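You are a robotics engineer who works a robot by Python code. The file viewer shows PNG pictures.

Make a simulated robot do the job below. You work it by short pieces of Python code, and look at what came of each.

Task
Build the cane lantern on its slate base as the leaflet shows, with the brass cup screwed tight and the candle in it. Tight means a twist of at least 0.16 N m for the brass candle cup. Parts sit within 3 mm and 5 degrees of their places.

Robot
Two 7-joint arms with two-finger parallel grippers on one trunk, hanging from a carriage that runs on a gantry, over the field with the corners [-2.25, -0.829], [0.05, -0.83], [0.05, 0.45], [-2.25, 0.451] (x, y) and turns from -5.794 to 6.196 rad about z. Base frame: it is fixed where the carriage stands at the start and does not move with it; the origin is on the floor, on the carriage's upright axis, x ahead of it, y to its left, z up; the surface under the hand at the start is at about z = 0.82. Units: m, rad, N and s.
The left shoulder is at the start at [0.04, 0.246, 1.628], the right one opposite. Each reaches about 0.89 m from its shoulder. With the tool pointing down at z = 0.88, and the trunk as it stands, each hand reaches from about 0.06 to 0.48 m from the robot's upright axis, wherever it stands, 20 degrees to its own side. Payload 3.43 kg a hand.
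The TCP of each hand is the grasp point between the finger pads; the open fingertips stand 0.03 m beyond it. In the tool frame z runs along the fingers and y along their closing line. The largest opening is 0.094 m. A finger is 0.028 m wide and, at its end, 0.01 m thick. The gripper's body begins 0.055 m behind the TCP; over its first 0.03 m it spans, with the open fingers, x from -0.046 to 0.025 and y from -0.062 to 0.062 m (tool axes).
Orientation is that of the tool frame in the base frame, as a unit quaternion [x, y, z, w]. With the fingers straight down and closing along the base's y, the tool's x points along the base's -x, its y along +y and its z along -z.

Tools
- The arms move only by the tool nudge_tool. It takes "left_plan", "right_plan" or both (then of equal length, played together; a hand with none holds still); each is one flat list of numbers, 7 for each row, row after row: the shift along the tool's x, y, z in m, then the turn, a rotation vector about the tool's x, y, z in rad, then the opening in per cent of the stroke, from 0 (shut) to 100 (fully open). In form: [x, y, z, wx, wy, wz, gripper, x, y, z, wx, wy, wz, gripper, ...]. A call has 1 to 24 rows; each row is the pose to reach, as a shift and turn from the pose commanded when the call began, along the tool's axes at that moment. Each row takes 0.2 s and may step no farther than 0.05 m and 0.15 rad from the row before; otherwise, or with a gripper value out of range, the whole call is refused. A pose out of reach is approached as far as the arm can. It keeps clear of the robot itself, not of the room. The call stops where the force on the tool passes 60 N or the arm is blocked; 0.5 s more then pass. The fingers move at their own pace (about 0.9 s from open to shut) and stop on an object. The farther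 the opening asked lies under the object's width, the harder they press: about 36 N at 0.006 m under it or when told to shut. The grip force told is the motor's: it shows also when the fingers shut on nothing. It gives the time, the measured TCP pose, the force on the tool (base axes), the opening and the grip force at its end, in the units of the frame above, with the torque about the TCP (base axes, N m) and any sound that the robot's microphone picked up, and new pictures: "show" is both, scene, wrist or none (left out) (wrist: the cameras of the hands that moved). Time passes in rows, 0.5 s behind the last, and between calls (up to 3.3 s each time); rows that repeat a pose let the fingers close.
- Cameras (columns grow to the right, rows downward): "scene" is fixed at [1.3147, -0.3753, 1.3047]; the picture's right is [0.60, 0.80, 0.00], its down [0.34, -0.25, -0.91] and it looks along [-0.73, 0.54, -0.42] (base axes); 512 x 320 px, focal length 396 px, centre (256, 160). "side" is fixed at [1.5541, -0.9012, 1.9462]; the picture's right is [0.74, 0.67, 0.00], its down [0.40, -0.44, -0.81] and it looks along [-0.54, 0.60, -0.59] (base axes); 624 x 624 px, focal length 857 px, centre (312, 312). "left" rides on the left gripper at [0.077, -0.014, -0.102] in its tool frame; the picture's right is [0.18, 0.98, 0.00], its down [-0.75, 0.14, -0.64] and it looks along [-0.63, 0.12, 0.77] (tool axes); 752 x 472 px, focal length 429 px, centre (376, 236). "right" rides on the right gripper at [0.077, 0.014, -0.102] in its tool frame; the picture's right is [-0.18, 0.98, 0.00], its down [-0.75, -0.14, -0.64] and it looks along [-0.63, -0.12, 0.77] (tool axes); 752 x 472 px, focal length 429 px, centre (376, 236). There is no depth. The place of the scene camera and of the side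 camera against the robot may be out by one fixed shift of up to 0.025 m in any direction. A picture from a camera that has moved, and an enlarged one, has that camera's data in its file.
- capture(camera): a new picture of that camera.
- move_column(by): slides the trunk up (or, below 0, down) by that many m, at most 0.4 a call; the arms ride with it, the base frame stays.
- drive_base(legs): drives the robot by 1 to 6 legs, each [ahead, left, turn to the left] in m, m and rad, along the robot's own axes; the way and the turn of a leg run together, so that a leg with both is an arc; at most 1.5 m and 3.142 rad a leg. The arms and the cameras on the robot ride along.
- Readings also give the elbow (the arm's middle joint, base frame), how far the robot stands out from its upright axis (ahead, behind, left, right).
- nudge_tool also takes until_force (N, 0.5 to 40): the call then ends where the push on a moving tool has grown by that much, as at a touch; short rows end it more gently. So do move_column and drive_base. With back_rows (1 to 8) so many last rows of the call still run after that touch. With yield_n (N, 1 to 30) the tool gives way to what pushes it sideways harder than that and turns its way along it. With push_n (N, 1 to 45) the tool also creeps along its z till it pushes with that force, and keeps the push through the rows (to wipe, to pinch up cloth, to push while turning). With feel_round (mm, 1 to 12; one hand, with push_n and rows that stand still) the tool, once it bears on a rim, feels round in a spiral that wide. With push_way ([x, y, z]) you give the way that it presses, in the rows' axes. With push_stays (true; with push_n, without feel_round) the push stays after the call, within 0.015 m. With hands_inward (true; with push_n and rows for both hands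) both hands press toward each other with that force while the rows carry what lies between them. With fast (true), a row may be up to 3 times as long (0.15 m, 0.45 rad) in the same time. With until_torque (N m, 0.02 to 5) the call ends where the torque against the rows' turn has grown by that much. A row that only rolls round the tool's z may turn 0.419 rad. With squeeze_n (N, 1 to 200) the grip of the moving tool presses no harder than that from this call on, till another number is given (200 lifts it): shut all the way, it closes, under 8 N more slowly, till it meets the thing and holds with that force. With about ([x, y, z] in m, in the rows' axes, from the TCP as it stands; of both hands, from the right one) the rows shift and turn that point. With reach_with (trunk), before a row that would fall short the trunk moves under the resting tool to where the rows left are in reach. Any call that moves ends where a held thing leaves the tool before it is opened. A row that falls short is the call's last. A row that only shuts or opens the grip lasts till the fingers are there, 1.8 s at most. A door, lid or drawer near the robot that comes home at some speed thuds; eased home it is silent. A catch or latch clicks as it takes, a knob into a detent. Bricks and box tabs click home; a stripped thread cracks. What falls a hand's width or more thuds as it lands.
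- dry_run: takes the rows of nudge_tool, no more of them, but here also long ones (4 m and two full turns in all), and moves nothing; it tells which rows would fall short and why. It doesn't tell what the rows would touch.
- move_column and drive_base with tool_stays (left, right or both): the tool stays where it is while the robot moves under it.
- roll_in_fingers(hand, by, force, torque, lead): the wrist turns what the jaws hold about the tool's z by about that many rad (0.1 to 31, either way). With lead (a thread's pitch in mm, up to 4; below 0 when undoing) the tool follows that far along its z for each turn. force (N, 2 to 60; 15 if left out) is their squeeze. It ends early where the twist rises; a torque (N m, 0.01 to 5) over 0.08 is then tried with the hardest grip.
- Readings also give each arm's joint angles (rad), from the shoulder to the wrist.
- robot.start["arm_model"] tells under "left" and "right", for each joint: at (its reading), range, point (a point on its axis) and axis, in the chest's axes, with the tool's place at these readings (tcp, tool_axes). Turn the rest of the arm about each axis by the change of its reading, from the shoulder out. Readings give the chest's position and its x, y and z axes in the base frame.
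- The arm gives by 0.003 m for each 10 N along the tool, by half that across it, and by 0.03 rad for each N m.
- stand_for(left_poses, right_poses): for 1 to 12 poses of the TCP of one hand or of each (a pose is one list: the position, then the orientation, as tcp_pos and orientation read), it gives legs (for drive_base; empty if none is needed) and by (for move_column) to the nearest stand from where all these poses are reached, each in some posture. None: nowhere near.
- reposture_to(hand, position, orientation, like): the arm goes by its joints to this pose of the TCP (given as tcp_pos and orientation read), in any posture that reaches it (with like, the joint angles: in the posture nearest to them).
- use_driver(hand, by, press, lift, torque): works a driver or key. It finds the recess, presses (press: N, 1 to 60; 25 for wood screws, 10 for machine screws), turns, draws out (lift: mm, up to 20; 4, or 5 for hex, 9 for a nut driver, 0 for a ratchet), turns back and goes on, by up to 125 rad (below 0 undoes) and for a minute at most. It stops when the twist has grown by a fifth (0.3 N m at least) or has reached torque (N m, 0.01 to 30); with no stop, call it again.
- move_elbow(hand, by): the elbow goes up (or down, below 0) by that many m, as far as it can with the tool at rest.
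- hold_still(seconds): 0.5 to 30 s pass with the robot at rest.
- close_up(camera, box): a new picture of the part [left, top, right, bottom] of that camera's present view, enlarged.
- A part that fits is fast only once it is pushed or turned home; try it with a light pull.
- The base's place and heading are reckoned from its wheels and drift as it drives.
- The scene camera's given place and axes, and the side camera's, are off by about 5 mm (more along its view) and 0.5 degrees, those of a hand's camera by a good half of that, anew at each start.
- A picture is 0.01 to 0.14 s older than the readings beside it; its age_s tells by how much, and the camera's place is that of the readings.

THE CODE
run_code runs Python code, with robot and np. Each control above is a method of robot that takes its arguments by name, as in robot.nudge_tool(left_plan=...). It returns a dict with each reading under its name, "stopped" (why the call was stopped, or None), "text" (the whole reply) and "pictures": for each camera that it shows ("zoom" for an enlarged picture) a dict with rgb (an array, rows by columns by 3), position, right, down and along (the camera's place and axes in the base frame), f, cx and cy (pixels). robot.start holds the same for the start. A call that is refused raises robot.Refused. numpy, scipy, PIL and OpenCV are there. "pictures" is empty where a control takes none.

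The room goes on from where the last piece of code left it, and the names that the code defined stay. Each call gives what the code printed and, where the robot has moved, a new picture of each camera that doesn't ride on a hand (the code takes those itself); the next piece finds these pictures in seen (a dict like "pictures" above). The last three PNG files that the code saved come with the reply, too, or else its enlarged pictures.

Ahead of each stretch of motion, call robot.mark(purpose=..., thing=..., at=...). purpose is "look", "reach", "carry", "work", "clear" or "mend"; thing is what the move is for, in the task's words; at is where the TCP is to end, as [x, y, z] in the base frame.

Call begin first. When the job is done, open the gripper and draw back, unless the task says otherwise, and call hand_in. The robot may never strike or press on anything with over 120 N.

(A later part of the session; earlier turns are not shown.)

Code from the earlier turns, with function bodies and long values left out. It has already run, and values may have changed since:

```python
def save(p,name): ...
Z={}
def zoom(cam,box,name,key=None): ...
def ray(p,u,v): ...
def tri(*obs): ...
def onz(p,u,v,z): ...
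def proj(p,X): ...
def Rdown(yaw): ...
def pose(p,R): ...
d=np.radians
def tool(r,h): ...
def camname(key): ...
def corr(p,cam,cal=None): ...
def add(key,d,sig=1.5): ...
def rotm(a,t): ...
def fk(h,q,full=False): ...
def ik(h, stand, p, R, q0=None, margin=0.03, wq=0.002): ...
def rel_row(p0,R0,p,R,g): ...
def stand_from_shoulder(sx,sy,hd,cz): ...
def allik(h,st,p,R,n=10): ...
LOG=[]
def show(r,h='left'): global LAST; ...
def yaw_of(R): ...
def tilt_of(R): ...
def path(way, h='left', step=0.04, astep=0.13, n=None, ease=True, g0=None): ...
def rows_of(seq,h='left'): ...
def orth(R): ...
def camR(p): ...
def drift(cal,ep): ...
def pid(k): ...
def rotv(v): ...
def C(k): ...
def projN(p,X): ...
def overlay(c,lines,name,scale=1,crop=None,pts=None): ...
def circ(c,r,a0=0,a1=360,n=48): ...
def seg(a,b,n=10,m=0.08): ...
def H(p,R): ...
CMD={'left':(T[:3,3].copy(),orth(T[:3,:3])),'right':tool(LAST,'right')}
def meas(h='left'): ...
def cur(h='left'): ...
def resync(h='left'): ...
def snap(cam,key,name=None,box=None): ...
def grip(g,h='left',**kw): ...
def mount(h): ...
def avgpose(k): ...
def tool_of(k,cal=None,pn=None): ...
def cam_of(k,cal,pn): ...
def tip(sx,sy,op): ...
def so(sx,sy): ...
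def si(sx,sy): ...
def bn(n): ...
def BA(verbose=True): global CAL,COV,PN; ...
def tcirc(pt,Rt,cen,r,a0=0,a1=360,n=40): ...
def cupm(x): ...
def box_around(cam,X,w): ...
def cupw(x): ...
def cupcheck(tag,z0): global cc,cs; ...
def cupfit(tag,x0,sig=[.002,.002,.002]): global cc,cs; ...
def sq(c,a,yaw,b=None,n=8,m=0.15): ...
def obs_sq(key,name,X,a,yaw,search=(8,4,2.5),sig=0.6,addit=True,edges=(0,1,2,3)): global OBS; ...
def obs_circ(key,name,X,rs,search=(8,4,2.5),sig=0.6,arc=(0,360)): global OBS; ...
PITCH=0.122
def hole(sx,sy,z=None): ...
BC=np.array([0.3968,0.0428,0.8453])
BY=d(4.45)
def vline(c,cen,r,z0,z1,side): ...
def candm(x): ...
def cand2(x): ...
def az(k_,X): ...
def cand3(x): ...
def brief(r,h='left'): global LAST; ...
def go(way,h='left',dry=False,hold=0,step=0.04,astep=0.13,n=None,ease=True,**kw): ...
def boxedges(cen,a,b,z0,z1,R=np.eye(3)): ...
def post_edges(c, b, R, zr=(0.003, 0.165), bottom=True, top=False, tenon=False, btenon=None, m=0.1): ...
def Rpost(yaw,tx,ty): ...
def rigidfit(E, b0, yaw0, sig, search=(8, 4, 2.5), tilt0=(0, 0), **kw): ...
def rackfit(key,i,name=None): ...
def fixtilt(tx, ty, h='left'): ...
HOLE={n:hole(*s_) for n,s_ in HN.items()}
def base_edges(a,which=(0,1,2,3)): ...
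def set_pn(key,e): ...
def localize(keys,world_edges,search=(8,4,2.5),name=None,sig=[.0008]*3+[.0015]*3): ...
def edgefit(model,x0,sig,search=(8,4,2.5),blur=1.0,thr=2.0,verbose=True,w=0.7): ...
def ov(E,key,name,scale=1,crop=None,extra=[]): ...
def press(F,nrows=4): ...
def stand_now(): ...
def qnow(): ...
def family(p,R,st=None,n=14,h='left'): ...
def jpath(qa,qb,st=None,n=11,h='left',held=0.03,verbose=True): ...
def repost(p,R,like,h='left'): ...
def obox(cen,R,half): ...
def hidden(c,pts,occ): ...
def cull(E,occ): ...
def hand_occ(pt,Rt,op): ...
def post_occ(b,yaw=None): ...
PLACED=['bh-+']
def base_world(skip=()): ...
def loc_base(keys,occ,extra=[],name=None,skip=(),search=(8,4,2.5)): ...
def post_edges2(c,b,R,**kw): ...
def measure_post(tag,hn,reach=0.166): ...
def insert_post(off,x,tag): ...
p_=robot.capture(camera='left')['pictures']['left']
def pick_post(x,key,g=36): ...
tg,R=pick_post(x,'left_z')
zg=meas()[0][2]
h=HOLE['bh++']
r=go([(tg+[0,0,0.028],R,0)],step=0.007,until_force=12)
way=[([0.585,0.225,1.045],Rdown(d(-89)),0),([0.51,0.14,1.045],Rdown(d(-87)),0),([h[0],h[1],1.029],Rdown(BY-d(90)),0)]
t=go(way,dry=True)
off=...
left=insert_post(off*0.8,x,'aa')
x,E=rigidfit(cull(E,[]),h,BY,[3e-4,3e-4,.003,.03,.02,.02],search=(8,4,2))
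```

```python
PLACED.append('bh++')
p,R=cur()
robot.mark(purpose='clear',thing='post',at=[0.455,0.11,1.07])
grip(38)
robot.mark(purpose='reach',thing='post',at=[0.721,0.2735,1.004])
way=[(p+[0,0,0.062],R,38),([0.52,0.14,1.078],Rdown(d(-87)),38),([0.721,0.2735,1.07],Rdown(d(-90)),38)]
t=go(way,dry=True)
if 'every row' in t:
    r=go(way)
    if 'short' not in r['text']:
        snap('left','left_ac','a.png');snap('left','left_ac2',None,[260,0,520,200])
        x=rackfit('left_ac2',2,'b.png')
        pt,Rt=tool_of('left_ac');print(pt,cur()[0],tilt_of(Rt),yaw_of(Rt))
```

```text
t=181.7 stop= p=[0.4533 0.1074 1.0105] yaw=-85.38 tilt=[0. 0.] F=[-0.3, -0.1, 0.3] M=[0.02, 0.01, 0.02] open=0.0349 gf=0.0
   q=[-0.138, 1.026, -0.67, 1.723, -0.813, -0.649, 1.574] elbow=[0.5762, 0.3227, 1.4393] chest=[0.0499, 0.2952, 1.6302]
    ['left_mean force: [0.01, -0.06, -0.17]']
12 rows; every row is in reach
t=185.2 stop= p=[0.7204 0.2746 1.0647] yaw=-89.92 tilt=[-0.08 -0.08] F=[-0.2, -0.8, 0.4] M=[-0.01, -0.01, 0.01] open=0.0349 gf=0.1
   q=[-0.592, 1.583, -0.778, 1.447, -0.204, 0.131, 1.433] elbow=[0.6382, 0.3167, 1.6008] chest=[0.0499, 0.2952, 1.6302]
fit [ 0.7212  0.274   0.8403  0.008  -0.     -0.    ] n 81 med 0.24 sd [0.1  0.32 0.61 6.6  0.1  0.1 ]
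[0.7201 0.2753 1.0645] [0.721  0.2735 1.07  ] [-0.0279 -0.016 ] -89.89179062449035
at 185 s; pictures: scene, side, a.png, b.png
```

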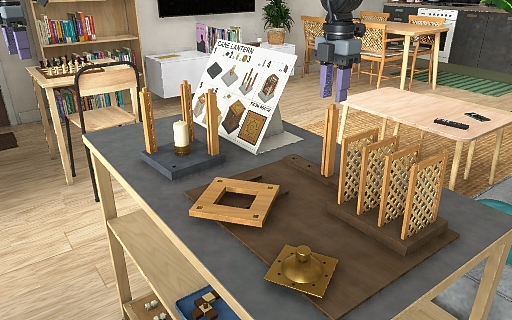

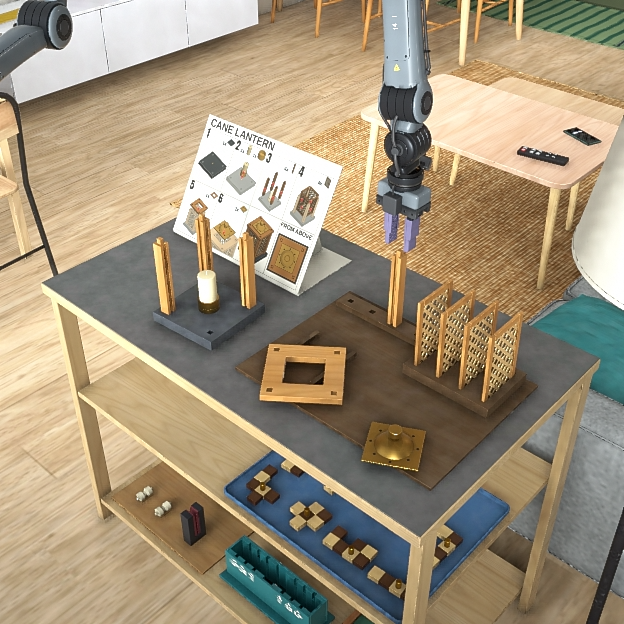

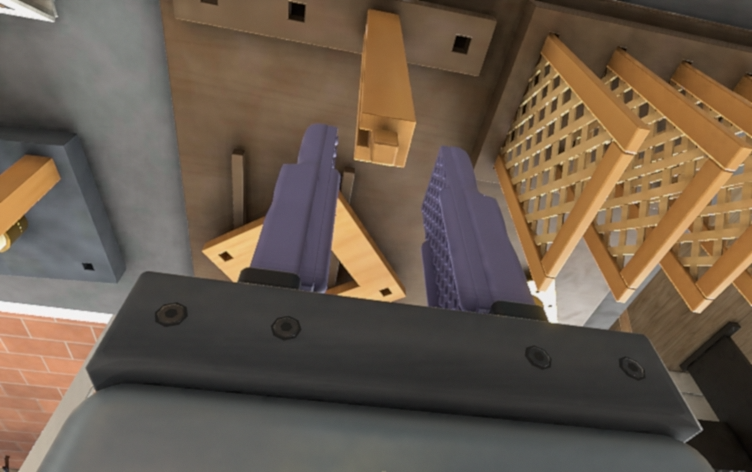

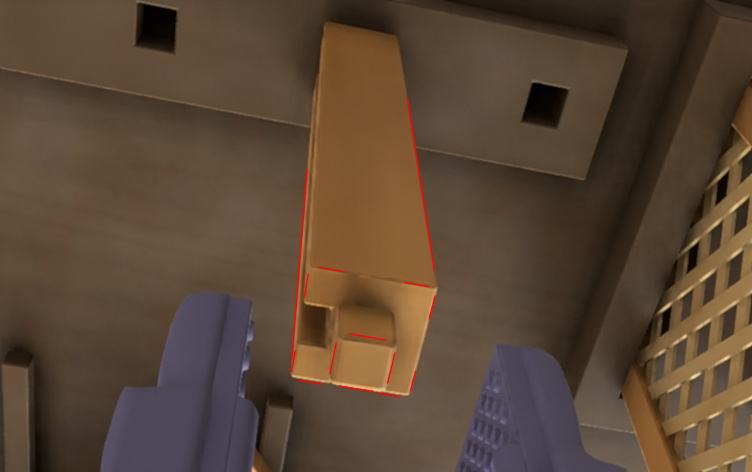

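```python
snap('left','left_ac3',None,[480,0,752,330])
CMD['left']=(np.array([0.721,0.2738,1.0645]),cur()[1])
tg,R=pick_post(x,'left_ac');zg=meas()[0][2]
h=HOLE['bh+-']
robot.mark(purpose='carry',thing='post',at=[0.462,-0.013,1.007])
r=go([(tg+[0,0,0.028],R,0)],step=0.007,until_force=12)
way=[([0.69,0.22,1.052],Rdown(d(-100)),0),([0.55,0.04,1.055],Rdown(d(-155)),0),([h[0],h[1],1.029],Rdown(BY-d(180)),0)]
t=go(way,dry=True)
if 'every row' in t and not r['stopped'] and 0.02<LAST['left_opening']<0.028:
    go(way,step=0.035)
    snap('left','left_ad')
    snap('side','side_ad',None,box_around('side',h+[0,0,0.08],110))
    snap('scene','scene_ad',None,box_around('scene',h+[0,0,0.04],85))
    off,x=measure_post('ad','bh+-',reach=zg-0.8425)
```

```text
t=186.8 stop= p=[0.7196 0.2722 1.0017] yaw=-89.84 tilt=[-0.24  0.08] F=[0.0, -0.9, 1.1] M=[-0.03, 0.03, -0.03] open=0.033 gf=0.1
   q=[-0.426, 1.323, -0.737, 1.203, -0.391, 0.119, 1.206] elbow=[0.6174, 0.3463, 1.5248] chest=[0.0499, 0.2952, 1.6302]
grasp error [-1.5709 -1.7918 -1.8   ]
t=187.6 stop= p=[0.7195 0.2722 1.0017] yaw=-89.84 tilt=[-0.24  0.08] F=[0.7, -0.7, 0.1] M=[-0.03, 0.03, 0.0] open=0.0252 gf=28.2
   q=[-0.426, 1.323, -0.737, 1.203, -0.391, 0.12, 1.204] elbow=[0.6174, 0.3463, 1.5248] chest=[0.0499, 0.2952, 1.6302]
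    ['left_mean force: [0.03, 0.05, 0.03]']
t=189.4 stop= p=[0.7204 0.2715 1.0309] yaw=-89.84 tilt=[-0.24  0.08] F=[-0.5, -0.5, -0.3] M=[0.04, -0.03, 0.0] open=0.0252 gf=28.0
   q=[-0.52, 1.438, -0.726, 1.326, -0.321, 0.122, 1.307] elbow=[0.6296, 0.3412, 1.5634] chest=[0.05, 0.2951, 1.6302]
14 rows; every row is in reach
t=192.9 stop= p=[ 0.4589 -0.0115  1.0282] yaw=-175.64 tilt=[0. 0.] F=[0.0, -0.1, -0.4] M=[-0.01, 0.0, 0.02] open=0.0252 gf=27.7
   q=[0.295, 0.904, -0.841, 1.485, -1.045, -0.592, 0.087] elbow=[0.5598, 0.2342, 1.4202] chest=[0.0499, 0.2952, 1.6302]
fit [-0.0003 -0.0009 -0.     -0.0007 -0.     -0.0002] n 30 med 0.23 sd [0.27 0.29 0.62 1.4  1.4  1.39]
tool [ 0.4587 -0.0113  1.0283] [-0.07 -0.05] -175.65 cmd [ 0.4623 -0.0133  1.029 ]
fit [ 0.46   -0.0143  0.8684  0.0846  0.0025  0.0169] n 192 med 0.25 sd [0.07 0.06 0.15 3.47 1.5  1.23]
tenon end - hole [-2.3946 -1.229  11.104 ] yaw 4.846682985378104 lean [0.1423 0.9686] reach 0.15993461880046256
at 193 s; pictures: scene, side, a.png, b.png, c.png
```

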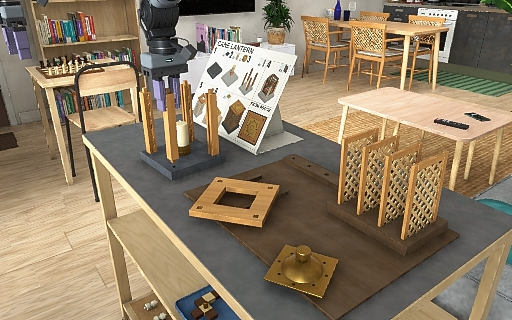

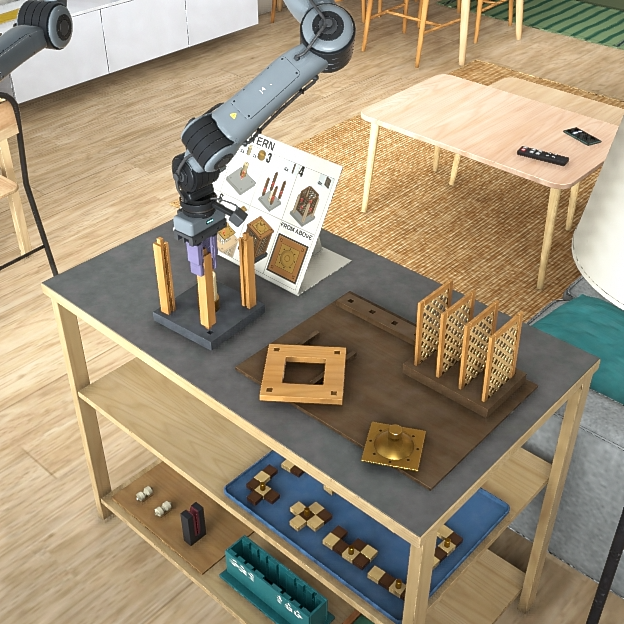

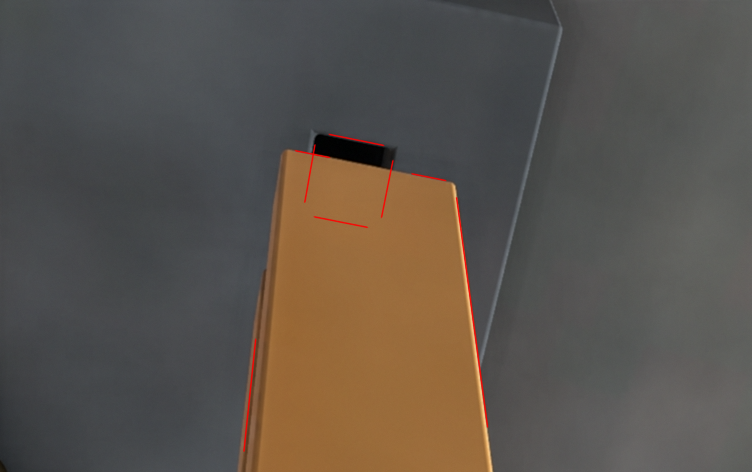

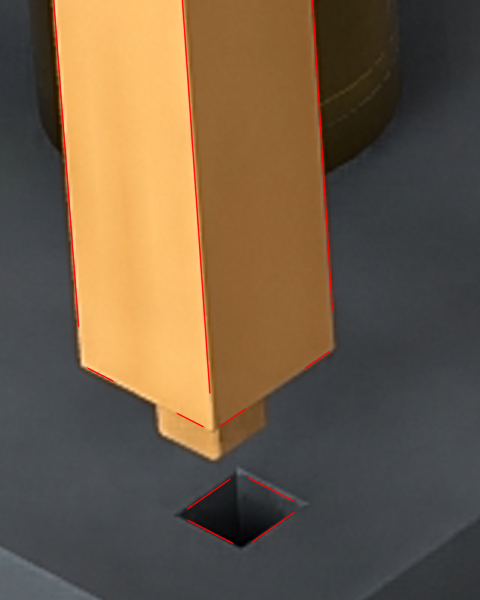

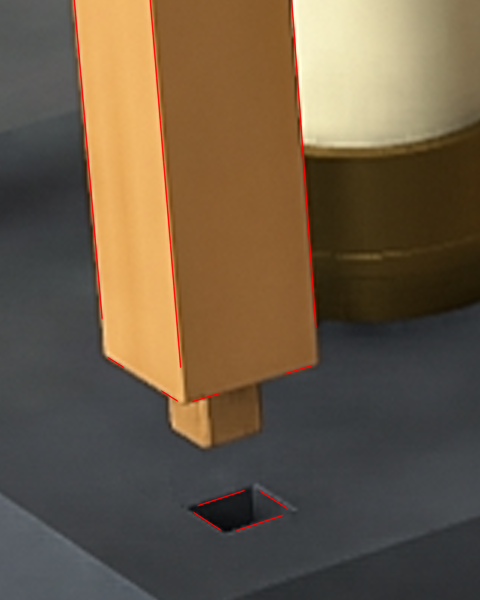

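```python
pt,Rt=tool_of('left_ad');p,R=cur()
tipw=h+off;rot=Rpost(0,-x[4],-x[5]*0.9)
pn=p+(np.array([h[0],h[1],h[2]+0.0035])+rot@(pt-tipw)-pt)
go([(pn,rot@R,0)],n=3,ease=False)
snap('left','left_ae')
snap('side','side_ae',None,box_around('side',h+[0,0,0.08],110))
snap('scene','scene_ae',None,box_around('scene',h+[0,0,0.04],85))
off,x=measure_post('ae','bh+-',reach=0.160)
```

```text
t=193.9 stop= p=[ 0.462  -0.013   1.0233] yaw=-175.64 tilt=[0.08 1.04] F=[0.5, -0.3, 0.0] M=[-0.03, 0.04, 0.02] open=0.0252 gf=28.3
   q=[0.311, 0.885, -0.848, 1.442, -1.056, -0.588, 0.073] elbow=[0.5575, 0.2282, 1.4152] chest=[0.0499, 0.2952, 1.6302]
fit [ 0.0005 -0.0005 -0.     -0.0003 -0.0003  0.0001] n 40 med 0.25 sd [0.28 0.28 0.78 1.42 1.43 1.38]
tool [ 0.4622 -0.0133  1.023 ] [0.12 0.95] -175.6 cmd [ 0.4643 -0.0147  1.0214]
fit [ 0.4637 -0.013   0.8621  0.0809  0.0041 -0.004 ] n 199 med 0.3 sd [0.07 0.07 0.15 3.82 1.47 1.21]
tenon end - hole [1.2729 0.2966 4.7577] yaw 4.634943174554883 lean [ 0.2354 -0.231 ] reach 0.16093605019759383
at 194 s; pictures: scene, side, a.png, b.png, c.png
```

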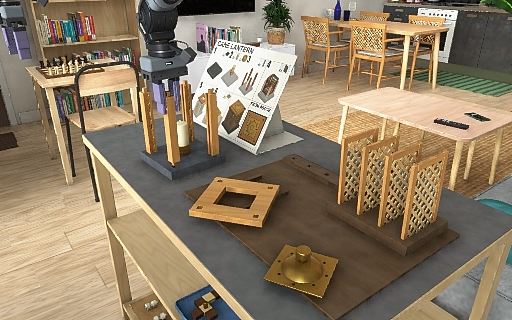

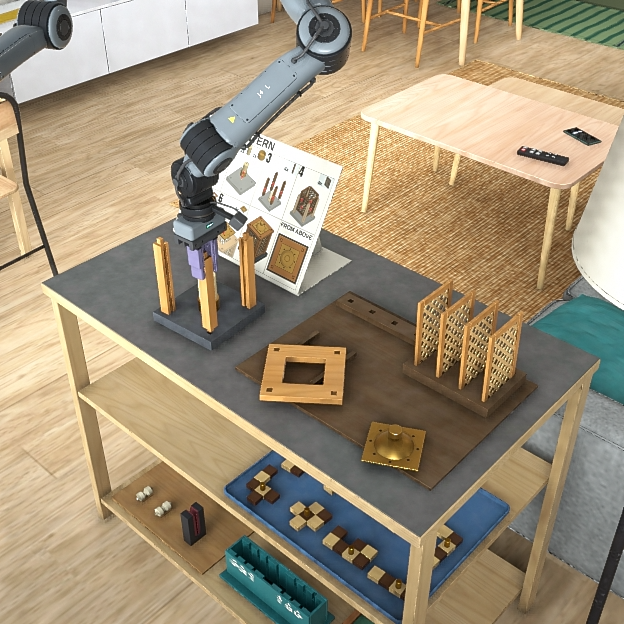

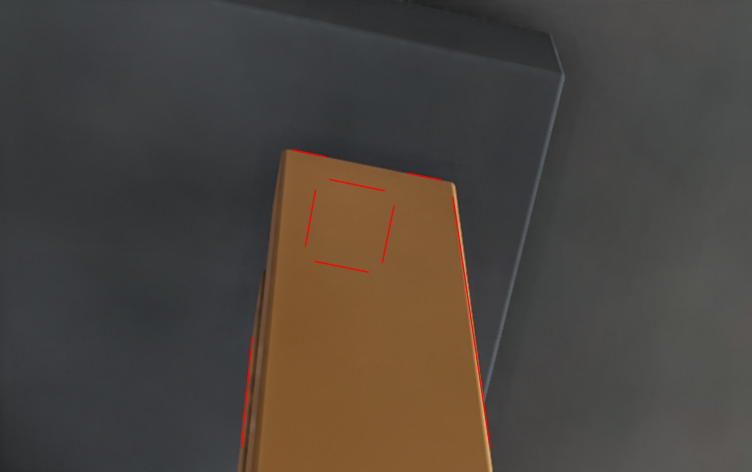

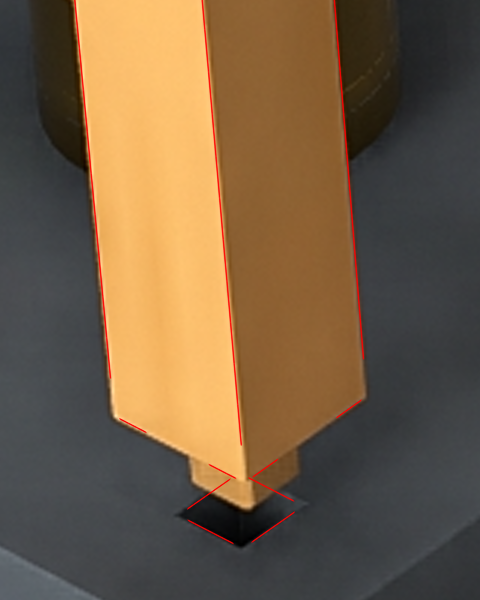

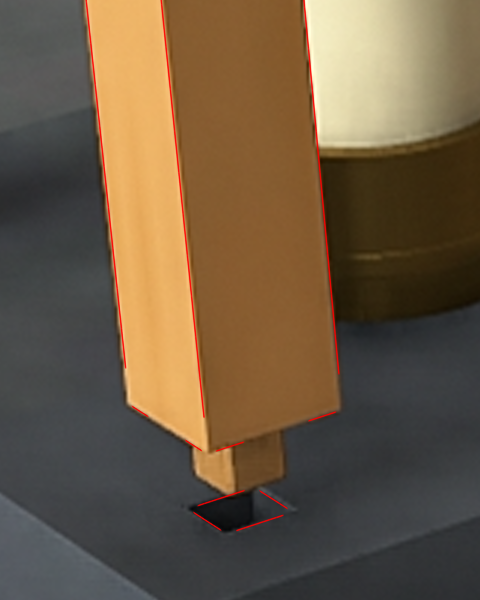

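```python
p,R=cur();gap=x[2]-BC[2];z0=tool_of('left_ae')[0][2];p=p-[off[0],off[1],0]
r=go([(p+[0,0,-0.0015],R,0),(p+[0,0,-gap-0.004],R,0)],step=0.002,ease=False,until_force=6)
left=gap-(z0-meas()[0][2]);print(left*1000)
if left<0.004:
    robot.mark(purpose='work',thing='post',at=[0.462,-0.013,1.005])
    press(10,3)
snap('side','side_af','b.png',box_around('side',h+[0,0,0.02],60))
snap('scene','scene_af','c.png',box_around('scene',h+[0,0,0.02],60))
E=sum([post_edges2(C(k),h,Rpost(BY,0,0),zr=(0.003,0.06)) for k in('side_af','scene_af')],[])
x,E=rigidfit(cull(E,[]),h,BY,[3e-4,3e-4,.003,.03,.02,.02],search=(8,4,2))
```

```text
t=195.4 stop=stopped in row 5 (left hand): the force on the tool changed by as much as was asked; the commanded pose now li p=[ 0.4622 -0.0161  1.0186] yaw=-175.64 tilt=[0.08 0.92] F=[-0.2, -0.6, -1.7] M=[0.02, 0.02, -0.02] open=0.0252 gf=28.0
   q=[0.316, 0.871, -0.853, 1.421, -1.045, -0.59, 0.059] elbow=[0.5535, 0.2242, 1.4134] chest=[0.0499, 0.2952, 1.6301]
12.363949802406072
fit [ 0.4618 -0.0142  0.8466  0.0913  0.0053 -0.0213] n 56 med 0.63 sd [0.25 0.22 0.28 8.4  9.69 6.81]
at 195 s; pictures: scene, side, b.png, c.png
```

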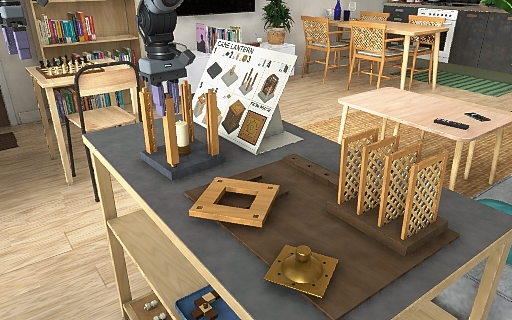

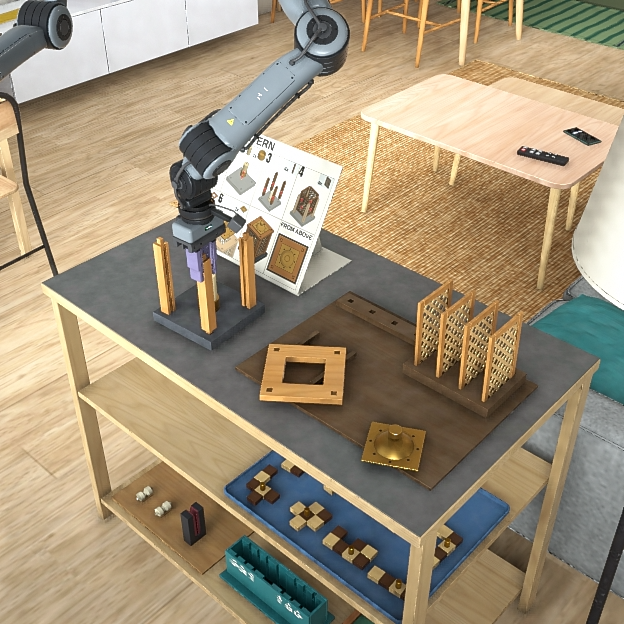

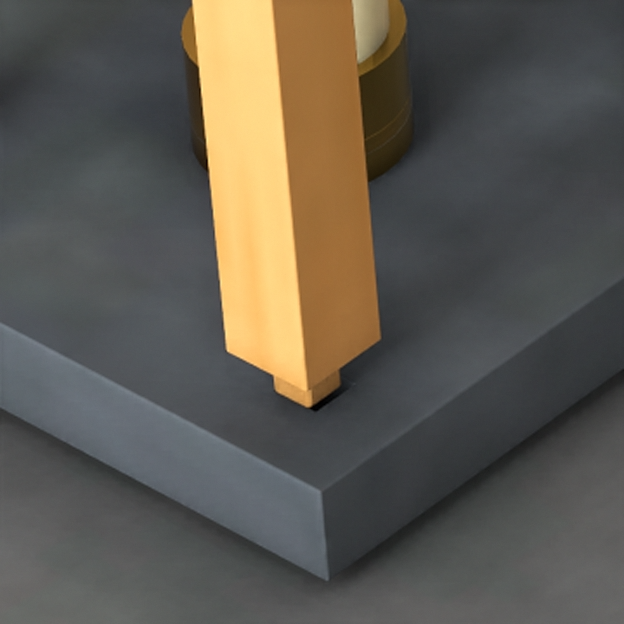

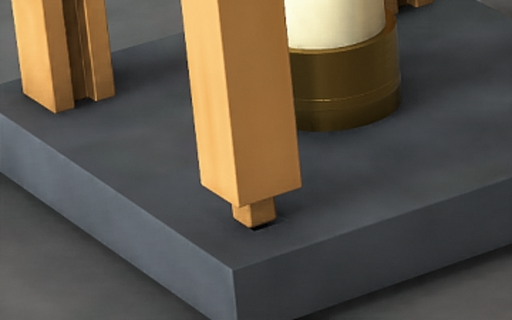

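```python
snap('left','left_ag')
snap('side','side_ag',None,box_around('side',h+[0,0,0.08],110))
snap('scene','scene_ag',None,box_around('scene',h+[0,0,0.04],85))
off,x=measure_post('ag','bh+-',reach=0.1605)
```

```text
fit [-0.0004 -0.0001  0.0001 -0.      0.0002  0.0001] n 36 med 0.22 sd [0.28 0.28 0.78 1.42 1.43 1.4 ]
tool [ 0.461  -0.0155  1.0183] [0.08 0.91] -175.63 cmd [ 0.463  -0.015   1.0186]
fit [ 0.4624 -0.0153  0.8577  0.0841  0.0004 -0.003 ] n 202 med 0.24 sd [0.07 0.06 0.15 3.38 1.43 1.13]
tenon end - hole [ 0.0755 -1.9972  0.3529] yaw 4.819193124504479 lean [ 0.0218 -0.1696] reach 0.160663367592927
at 195 s; pictures: a.png, b.png, c.png
```

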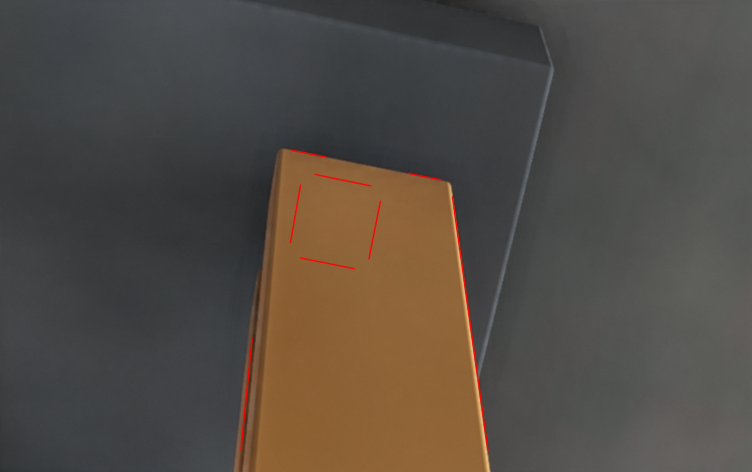

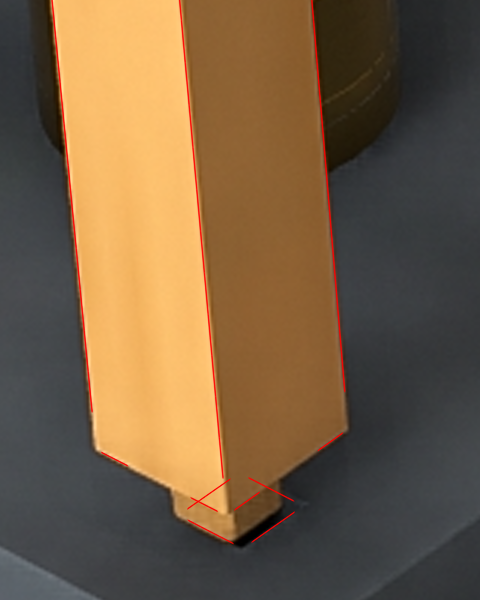

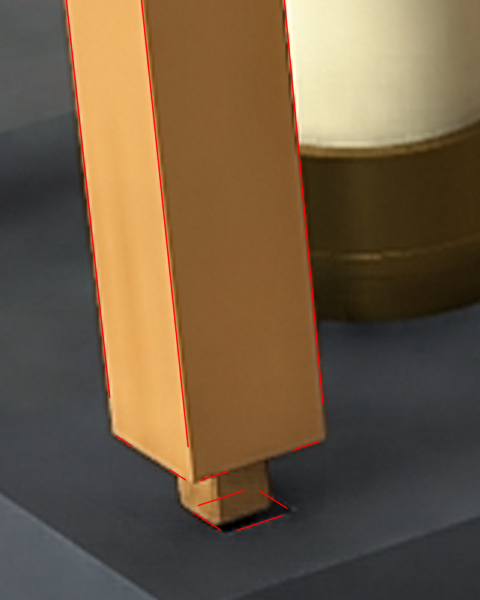

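```python
robot.mark(purpose='carry',thing='post',at=[0.462,-0.013,1.006])
p,R=cur();gap=x[2]-BC[2];z0=tool_of('left_ag')[0][2];p=p-[off[0],off[1],0]
r=go([(p+[0,0,0.0005],R,0),(p+[0,0,-gap-0.004],R,0)],step=0.0015,ease=False,until_force=6)
left=gap-(z0-meas()[0][2]);print(left*1000)
if left<0.004:
    robot.mark(purpose='work',thing='post',at=[0.462,-0.013,1.005])
    press(10,3)
snap('side','side_af','b.png',box_around('side',h+[0,0,0.02],60))
snap('scene','scene_af','c.png',box_around('scene',h+[0,0,0.02],60))
E=sum([post_edges2(C(k),h,Rpost(BY,0,0),zr=(0.003,0.06)) for k in('side_af','scene_af')],[])
x,E=rigidfit(cull(E,[]),h,BY,[3e-4,3e-4,.003,.03,.02,.02],search=(8,4,2))
```

```text
t=198.8 stop=stopped in row 13 (left hand): the force on the tool changed by as much as was asked; the commanded pose now l p=[ 0.4608 -0.0132  1.0065] yaw=-175.64 tilt=[0.09 0.69] F=[0.0, -0.9, -0.8] M=[-0.15, -0.08, 0.0] open=0.0252 gf=27.7
   q=[0.305, 0.859, -0.864, 1.396, -1.007, -0.588, 0.031] elbow=[0.5489, 0.2264, 1.408] chest=[0.0499, 0.2951, 1.6301]
0.5366324070729123
t=199.6 stop= p=[ 0.4626 -0.0152  1.006 ] yaw=-175.64 tilt=[0.09 0.69] F=[0.5, 1.3, 10.0] M=[0.03, -0.04, -0.03] open=0.0252 gf=27.8
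   q=[0.311, 0.855, -0.866, 1.386, -1.007, -0.585, 0.024] elbow=[0.5476, 0.2254, 1.4036] chest=[0.0502, 0.295, 1.6304]
    ['left_mean force: [-0.29, 0.14, 5.92]']
fit [ 0.4623 -0.0132  0.8462  0.0915  0.001  -0.0042] n 86 med 0.23 sd [0.2  0.15 0.17 5.39 7.28 5.19]
at 200 s; pictures: scene, side, b.png, c.png
```

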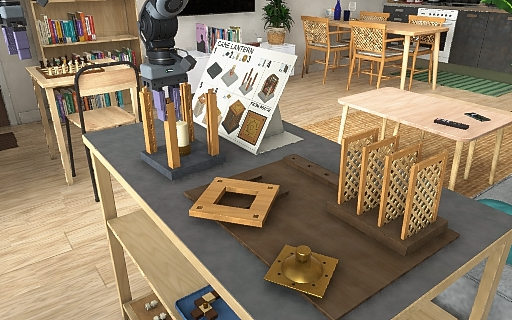

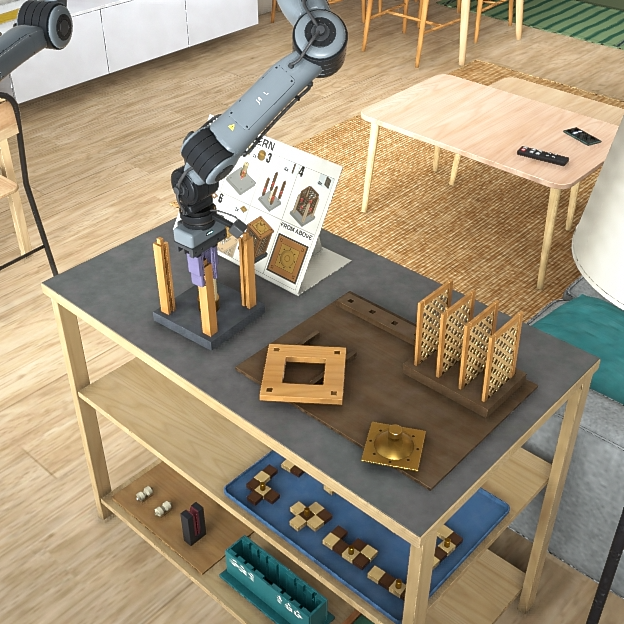

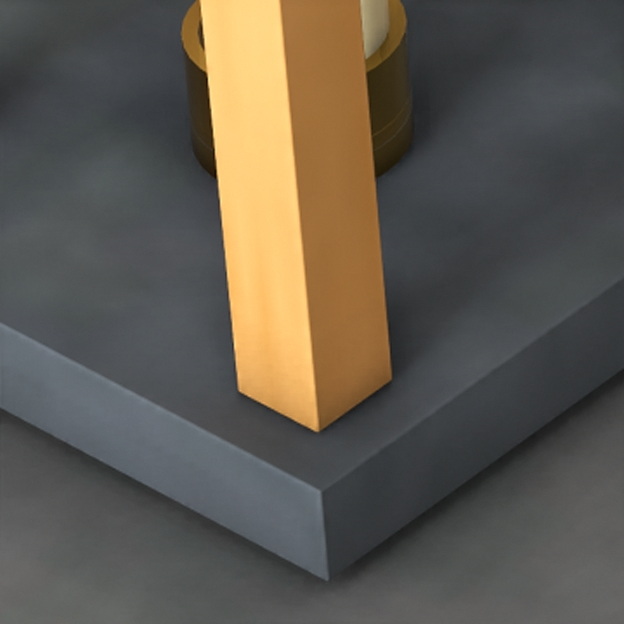

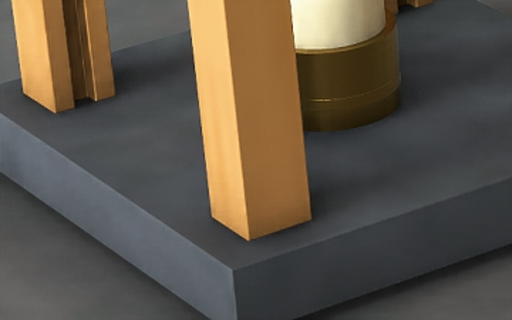

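```python
PLACED.append('bh+-')
snap('side','side_pn1',None,[405,270,509,374]);snap('side','side_pn2',None,[440,300,544,404])
L=[]
for i in range(4): L+=boxedges([0.836+0.052*i,0.239,0],0.0065,0.108,0.853,0.994)
overlay(C('side_pn1'),L,'a.png',1.6);overlay(C('left_ac3'),L,'b.png',2.2,[200,0,752,472]);overlay(C('scene_panels'),L,'c.png',2.2,[100,0,430,320])
```

```text
at 200 s; pictures: a.png, b.png, c.png
```

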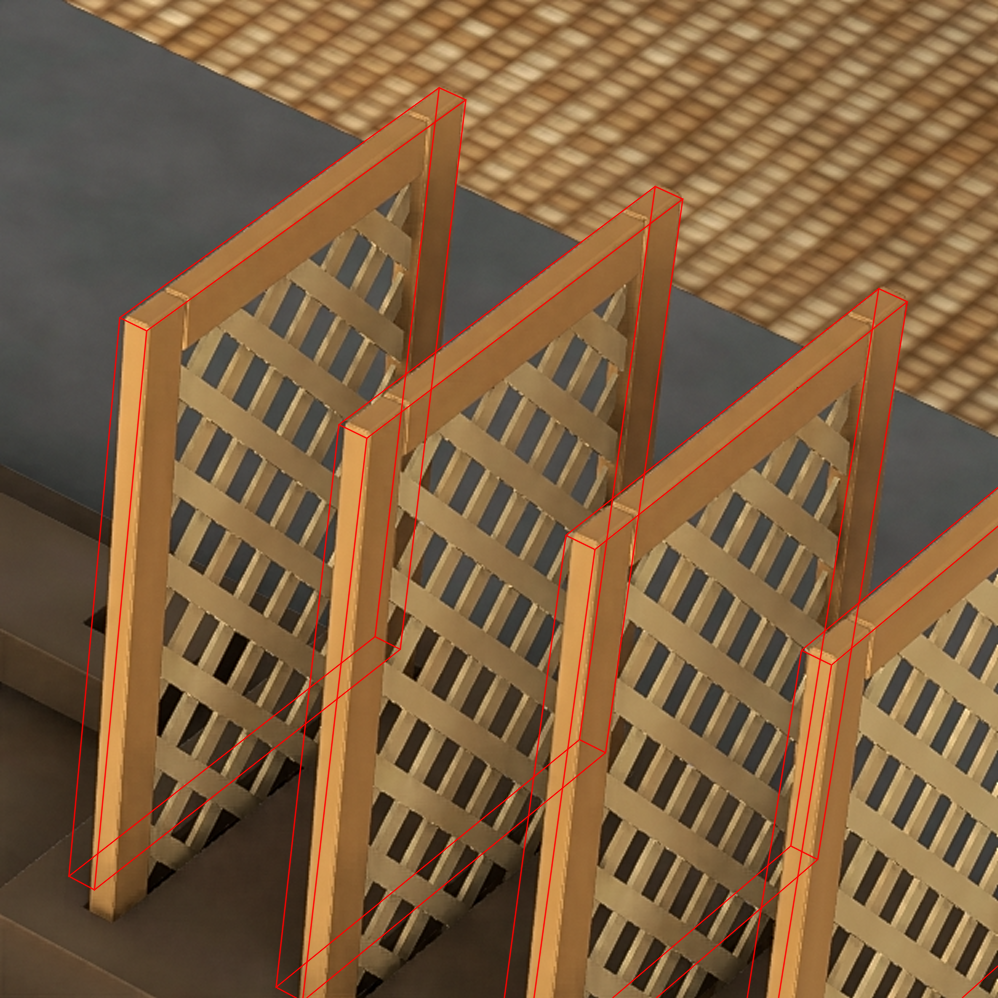

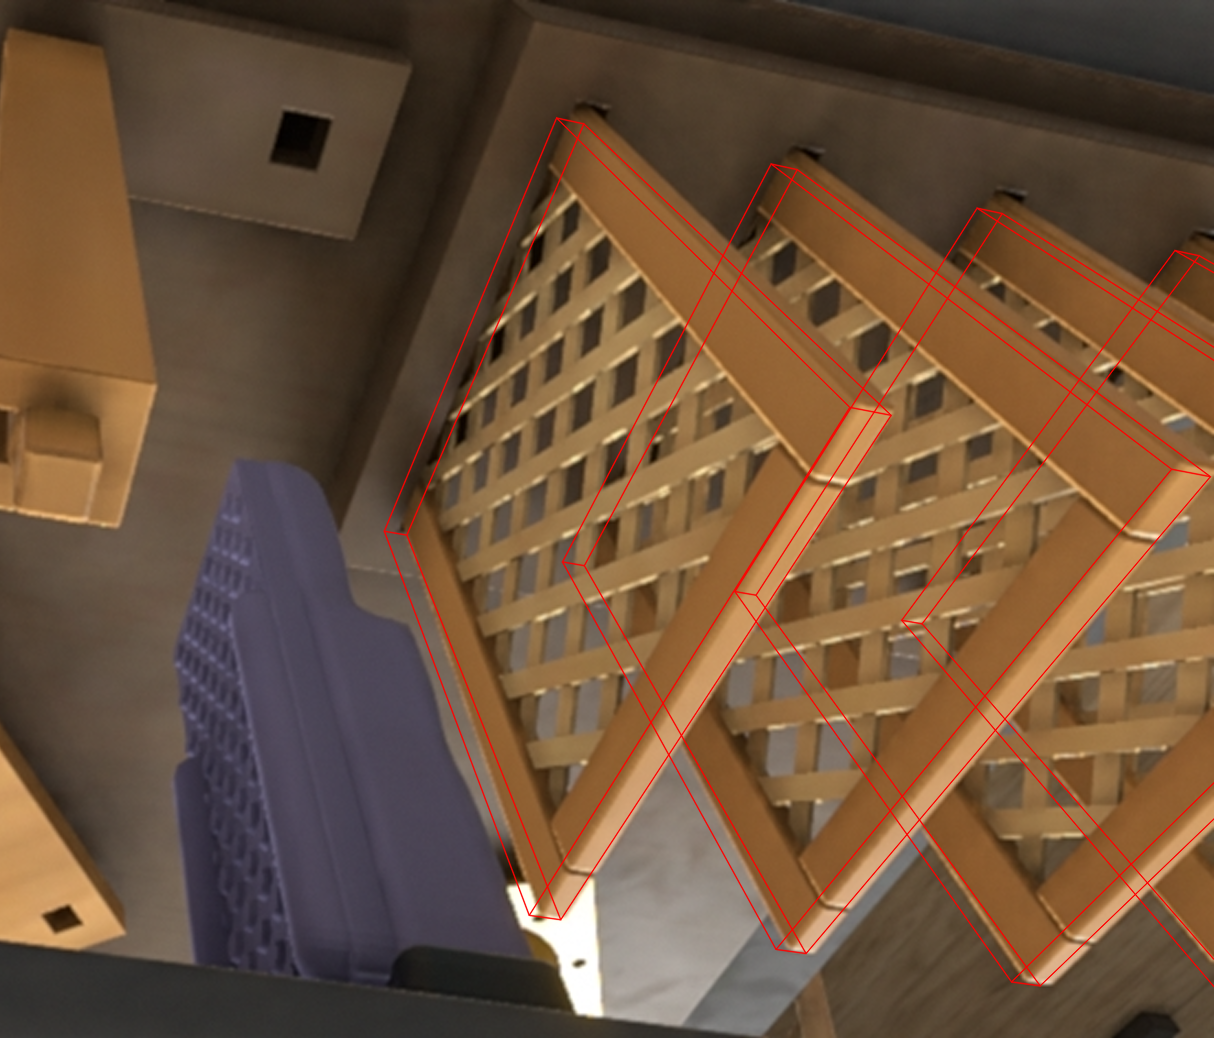

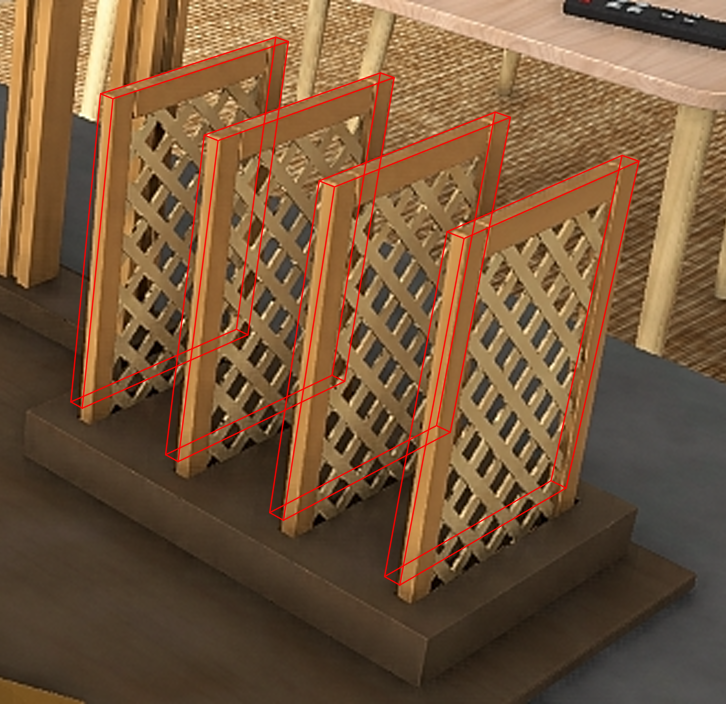

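```python
def panel_local(W,T,Hh):
    # frame: origin top centre, x across the thickness, y along the width, z up
    return W,T,Hh
def box_vis_edges(c,cen,R,half,n_per_m=170,inset=0.00025,only=None):
    # edges of a box that the camera sees (silhouette, or between two well seen faces), as local polylines
    v=R.T@(c['position']-cen);out=[];hf=np.array(half)
    for ax in range(3):
        a,b=[i for i in range(3) if i!=ax]
        for sa in(-1,1):
            for sb in(-1,1):
                da=v[a]*sa-hf[a];db=v[b]*sb-hf[b];nn=np.hypot(da,db)
                sil=(da>0)!=(db>0);both=da/nn>0.25 and db/nn>0.25
                if not(sil or both): continue
                p0=np.zeros(3);p0[a]=sa*(hf[a]-inset*(1 if both or min(abs(da),abs(db))/nn>0.3 else 0));p0[b]=sb*(hf[b]-inset*(1 if both or min(abs(da),abs(db))/nn>0.3 else 0));p1=p0.copy();p0[ax]=-hf[ax];p1[ax]=hf[ax]
                if only is None or only(ax,p0): out.append(seg(p0,p1,max(4,int(2*hf[ax]*n_per_m)),min(0.25,0.002/(2*hf[ax]))))
    return out
PNW,PNT,PNH=0.1085,0.006,0.166
def fit_rack_panel(i,keys,dims=False,search=(8,4,2),x0=None,occ=[]):
    top=np.array([0.836+0.052*i,0.239,0.994]) if x0 is None else np.array(x0[:3]);R0=Rpost(0,-0.042,0);half=np.array([PNT/2,PNW/2,0.07]);cen=top-R0@[0,0,0.07]
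    others=[obox(np.array([0.839+0.052*j,0.239,0.92]),R0,[0.004,0.055,0.075]) for j in range(4) if j!=i and j not in GONE]+occ
    E=[]
    for k in keys:
        c=C(k)
        E+=cull([(c,cen+L@R0.T) for L in box_vis_edges(c,cen,R0,half,only=lambda ax,p:ax==2 or p[2]>0)],others)
    Lc=[(c,(L-top)@R0) for c,L in E]
    mdl=lambda x:[(c,x[:3]+(L*[x[6]/PNT,x[7]/PNW,1])@Rpost(*x[3:6]).T) for c,L in Lc]
    x=edgefit(mdl,[*top,0,-0.042,0,PNT,PNW],[.004,.004,.002,.02,.03,.005]+([.001,.002] if dims else [1e-6,1e-6]),search=search)
    return x,mdl(x)
GONE=[]
RP=[]
for i in range(4):
    x,E=fit_rack_panel(i,['side_pn1','side_pn2','scene_panels','left_ac3'],dims=True);RP.append(x)
def side_c(s): return BC+rotm([0,0,1],BY)@np.array([s[0]*PITCH/2,s[1]*PITCH/2,0])
for nm,s_,yaws in(('-x',(-1,0),(-85.55,94.45)),('+y',(0,1),(-175.55,4.45))):
    for yw in yaws[:1]:
        print(nm,yw);family([*side_c(s_)[:2],1.21],Rdown(d(yw)),n=10)
```

```text
fit [ 0.8363  0.2396  0.995   0.012  -0.0269 -0.0032  0.0064  0.1093] n 299 med 0.41 sd [0.08 0.16 0.11 2.38 2.5  1.98 0.12 0.33]
fit [ 0.8885  0.24    0.995   0.0081 -0.0272 -0.0002  0.0064  0.1091] n 319 med 0.26 sd [0.07 0.11 0.09 2.   2.04 1.71 0.11 0.26]
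fit [ 0.9405  0.2402  0.995   0.0056 -0.0262 -0.0022  0.0064  0.1088] n 324 med 0.27 sd [0.13 0.21 0.17 2.81 2.39 3.42 0.09 0.48]
fit [ 0.9919  0.2407  0.9942  0.0048 -0.0279 -0.0018  0.0064  0.1075] n 274 med 0.24 sd [0.27 0.55 0.42 3.13 2.41 4.07 0.1  0.67]
-x -85.55
[ 1.22  1.03 -1.77  2.26 -1.29 -0.46  2.72] elbow [0.59 0.13 1.55] margin 0.18
[ 1.    1.04 -1.5   2.26 -1.41 -0.49  2.7 ] elbow [0.59 0.15 1.52] margin 0.06
[-0.39  0.11 -0.07  2.31  0.21 -1.92 -0.13] elbow [0.32 0.39 1.31] margin 0.08
[-0.39 -0.09  0.09  2.31 -0.15 -1.92 -0.02] elbow [0.26 0.38 1.31] margin 0.08
[-0.34 -0.3   0.27  2.31 -0.51 -1.94  0.09] elbow [0.2  0.35 1.31] margin 0.07
+y -175.55
[ 1.14  1.33 -1.8   2.39 -1.17 -0.53  0.91] elbow [0.63 0.23 1.58] margin 0.12
[ 0.86  1.34 -1.49  2.38 -1.24 -0.54  0.9 ] elbow [0.63 0.24 1.56] margin 0.13
[ 0.59  1.32 -1.17  2.38 -1.31 -0.55  0.89] elbow [0.63 0.25 1.54] margin 0.13
[ 0.31  1.28 -0.86  2.38 -1.4  -0.57  0.88] elbow [0.62 0.27 1.52] margin 0.07
[-0.52 -0.2   0.32  2.42 -0.03 -1.86 -1.96] elbow [0.23 0.42 1.33] margin 0.1
[-0.44 -0.37  0.48  2.41 -0.33 -1.87 -1.88] elbow [0.18 0.38 1.33] margin 0.03
at 200 s; pictures: none, as the robot has not moved
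```

```python
PNW,PNT=0.109,0.0064
p,R=cur()
robot.mark(purpose='clear',thing='post',at=[0.465,-0.01,1.075])
grip(38)
CMD['left']=(p+[0,0,-0.005],R)
def Rlean(yaw,tx,ty=0): return Rpost(0,tx,ty)@Rdown(yaw)
def column(by,**kw):
    z0=LAST['chest position'][2];r=robot.move_column(by=float(by),**kw);brief(r)
    dz=by if not r['stopped'] else r['chest position'][2]-z0
    if 'tool_stays' not in kw or kw['tool_stays']=='right': CMD['left']=(CMD['left'][0]+[0,0,dz],CMD['left'][1])
    if 'tool_stays' not in kw or kw['tool_stays']=='left': CMD['right']=(CMD['right'][0]+[0,0,dz],CMD['right'][1])
    return r
robot.mark(purpose='reach',thing='cane panel',at=[0.836,0.24,1.004])
Rg=Rlean(d(90),-0.027)
way=[(p+[0,0,0.062],R,38),([0.53,0.03,1.10],Rdown(d(-190)),32),([0.835,0.24,1.135],Rg,24)]
t=go(way,dry=True)
if 'every row' in t:
    r=go(way)
    if 'short' not in r['text']:
        column(-0.08)
        snap('left','left_ba','a.png');snap('left','left_ba2','b.png',[260,30,520,300])
        pt,Rt=tool_of('left_ba');print(pt,cur()[0],tilt_of(Rt),yaw_of(Rt))
```

```text
t=201.5 stop= p=[ 0.4605 -0.014   1.0105] yaw=-175.42 tilt=[0.09 0.69] F=[-0.3, 0.3, -0.3] M=[-0.02, 0.03, 0.02] open=0.0352 gf=0.1
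   q=[0.309, 0.864, -0.859, 1.407, -1.021, -0.588, 0.042] elbow=[0.551, 0.2246, 1.4126] chest=[0.05, 0.2951, 1.6302]
    ['left_mean force: [-0.04, -0.02, 0.02]']
17 rows; every row is in reach
t=206.5 stop= p=[0.8319 0.2407 1.1346] yaw=90.00 tilt=[1.54 0.24] F=[0.4, 0.2, -0.3] M=[-0.03, -0.01, -0.02] open=0.0221 gf=0.0
   q=[-0.166, 1.618, -0.993, 1.175, -0.443, 0.382, -1.852] elbow=[0.6369, 0.3138, 1.6166] chest=[0.0499, 0.2952, 1.6302]
t=208.0 stop= p=[0.8318 0.2405 1.0548] yaw=90.00 tilt=[1.46 0.16] F=[-0.2, -0.3, 1.1] M=[-0.01, 0.0, -0.02] open=0.0221 gf=0.1
   q=[-0.148, 1.62, -1.011, 1.176, -0.445, 0.382, -1.852] elbow=[0.6374, 0.3101, 1.5382] chest=[0.0511, 0.2958, 1.5504]
[0.8318 0.2402 1.0549] [0.835 0.24  1.055] [1.4596 0.1465] 90.00707742945421
at 208 s; pictures: scene, side, a.png, b.png
```

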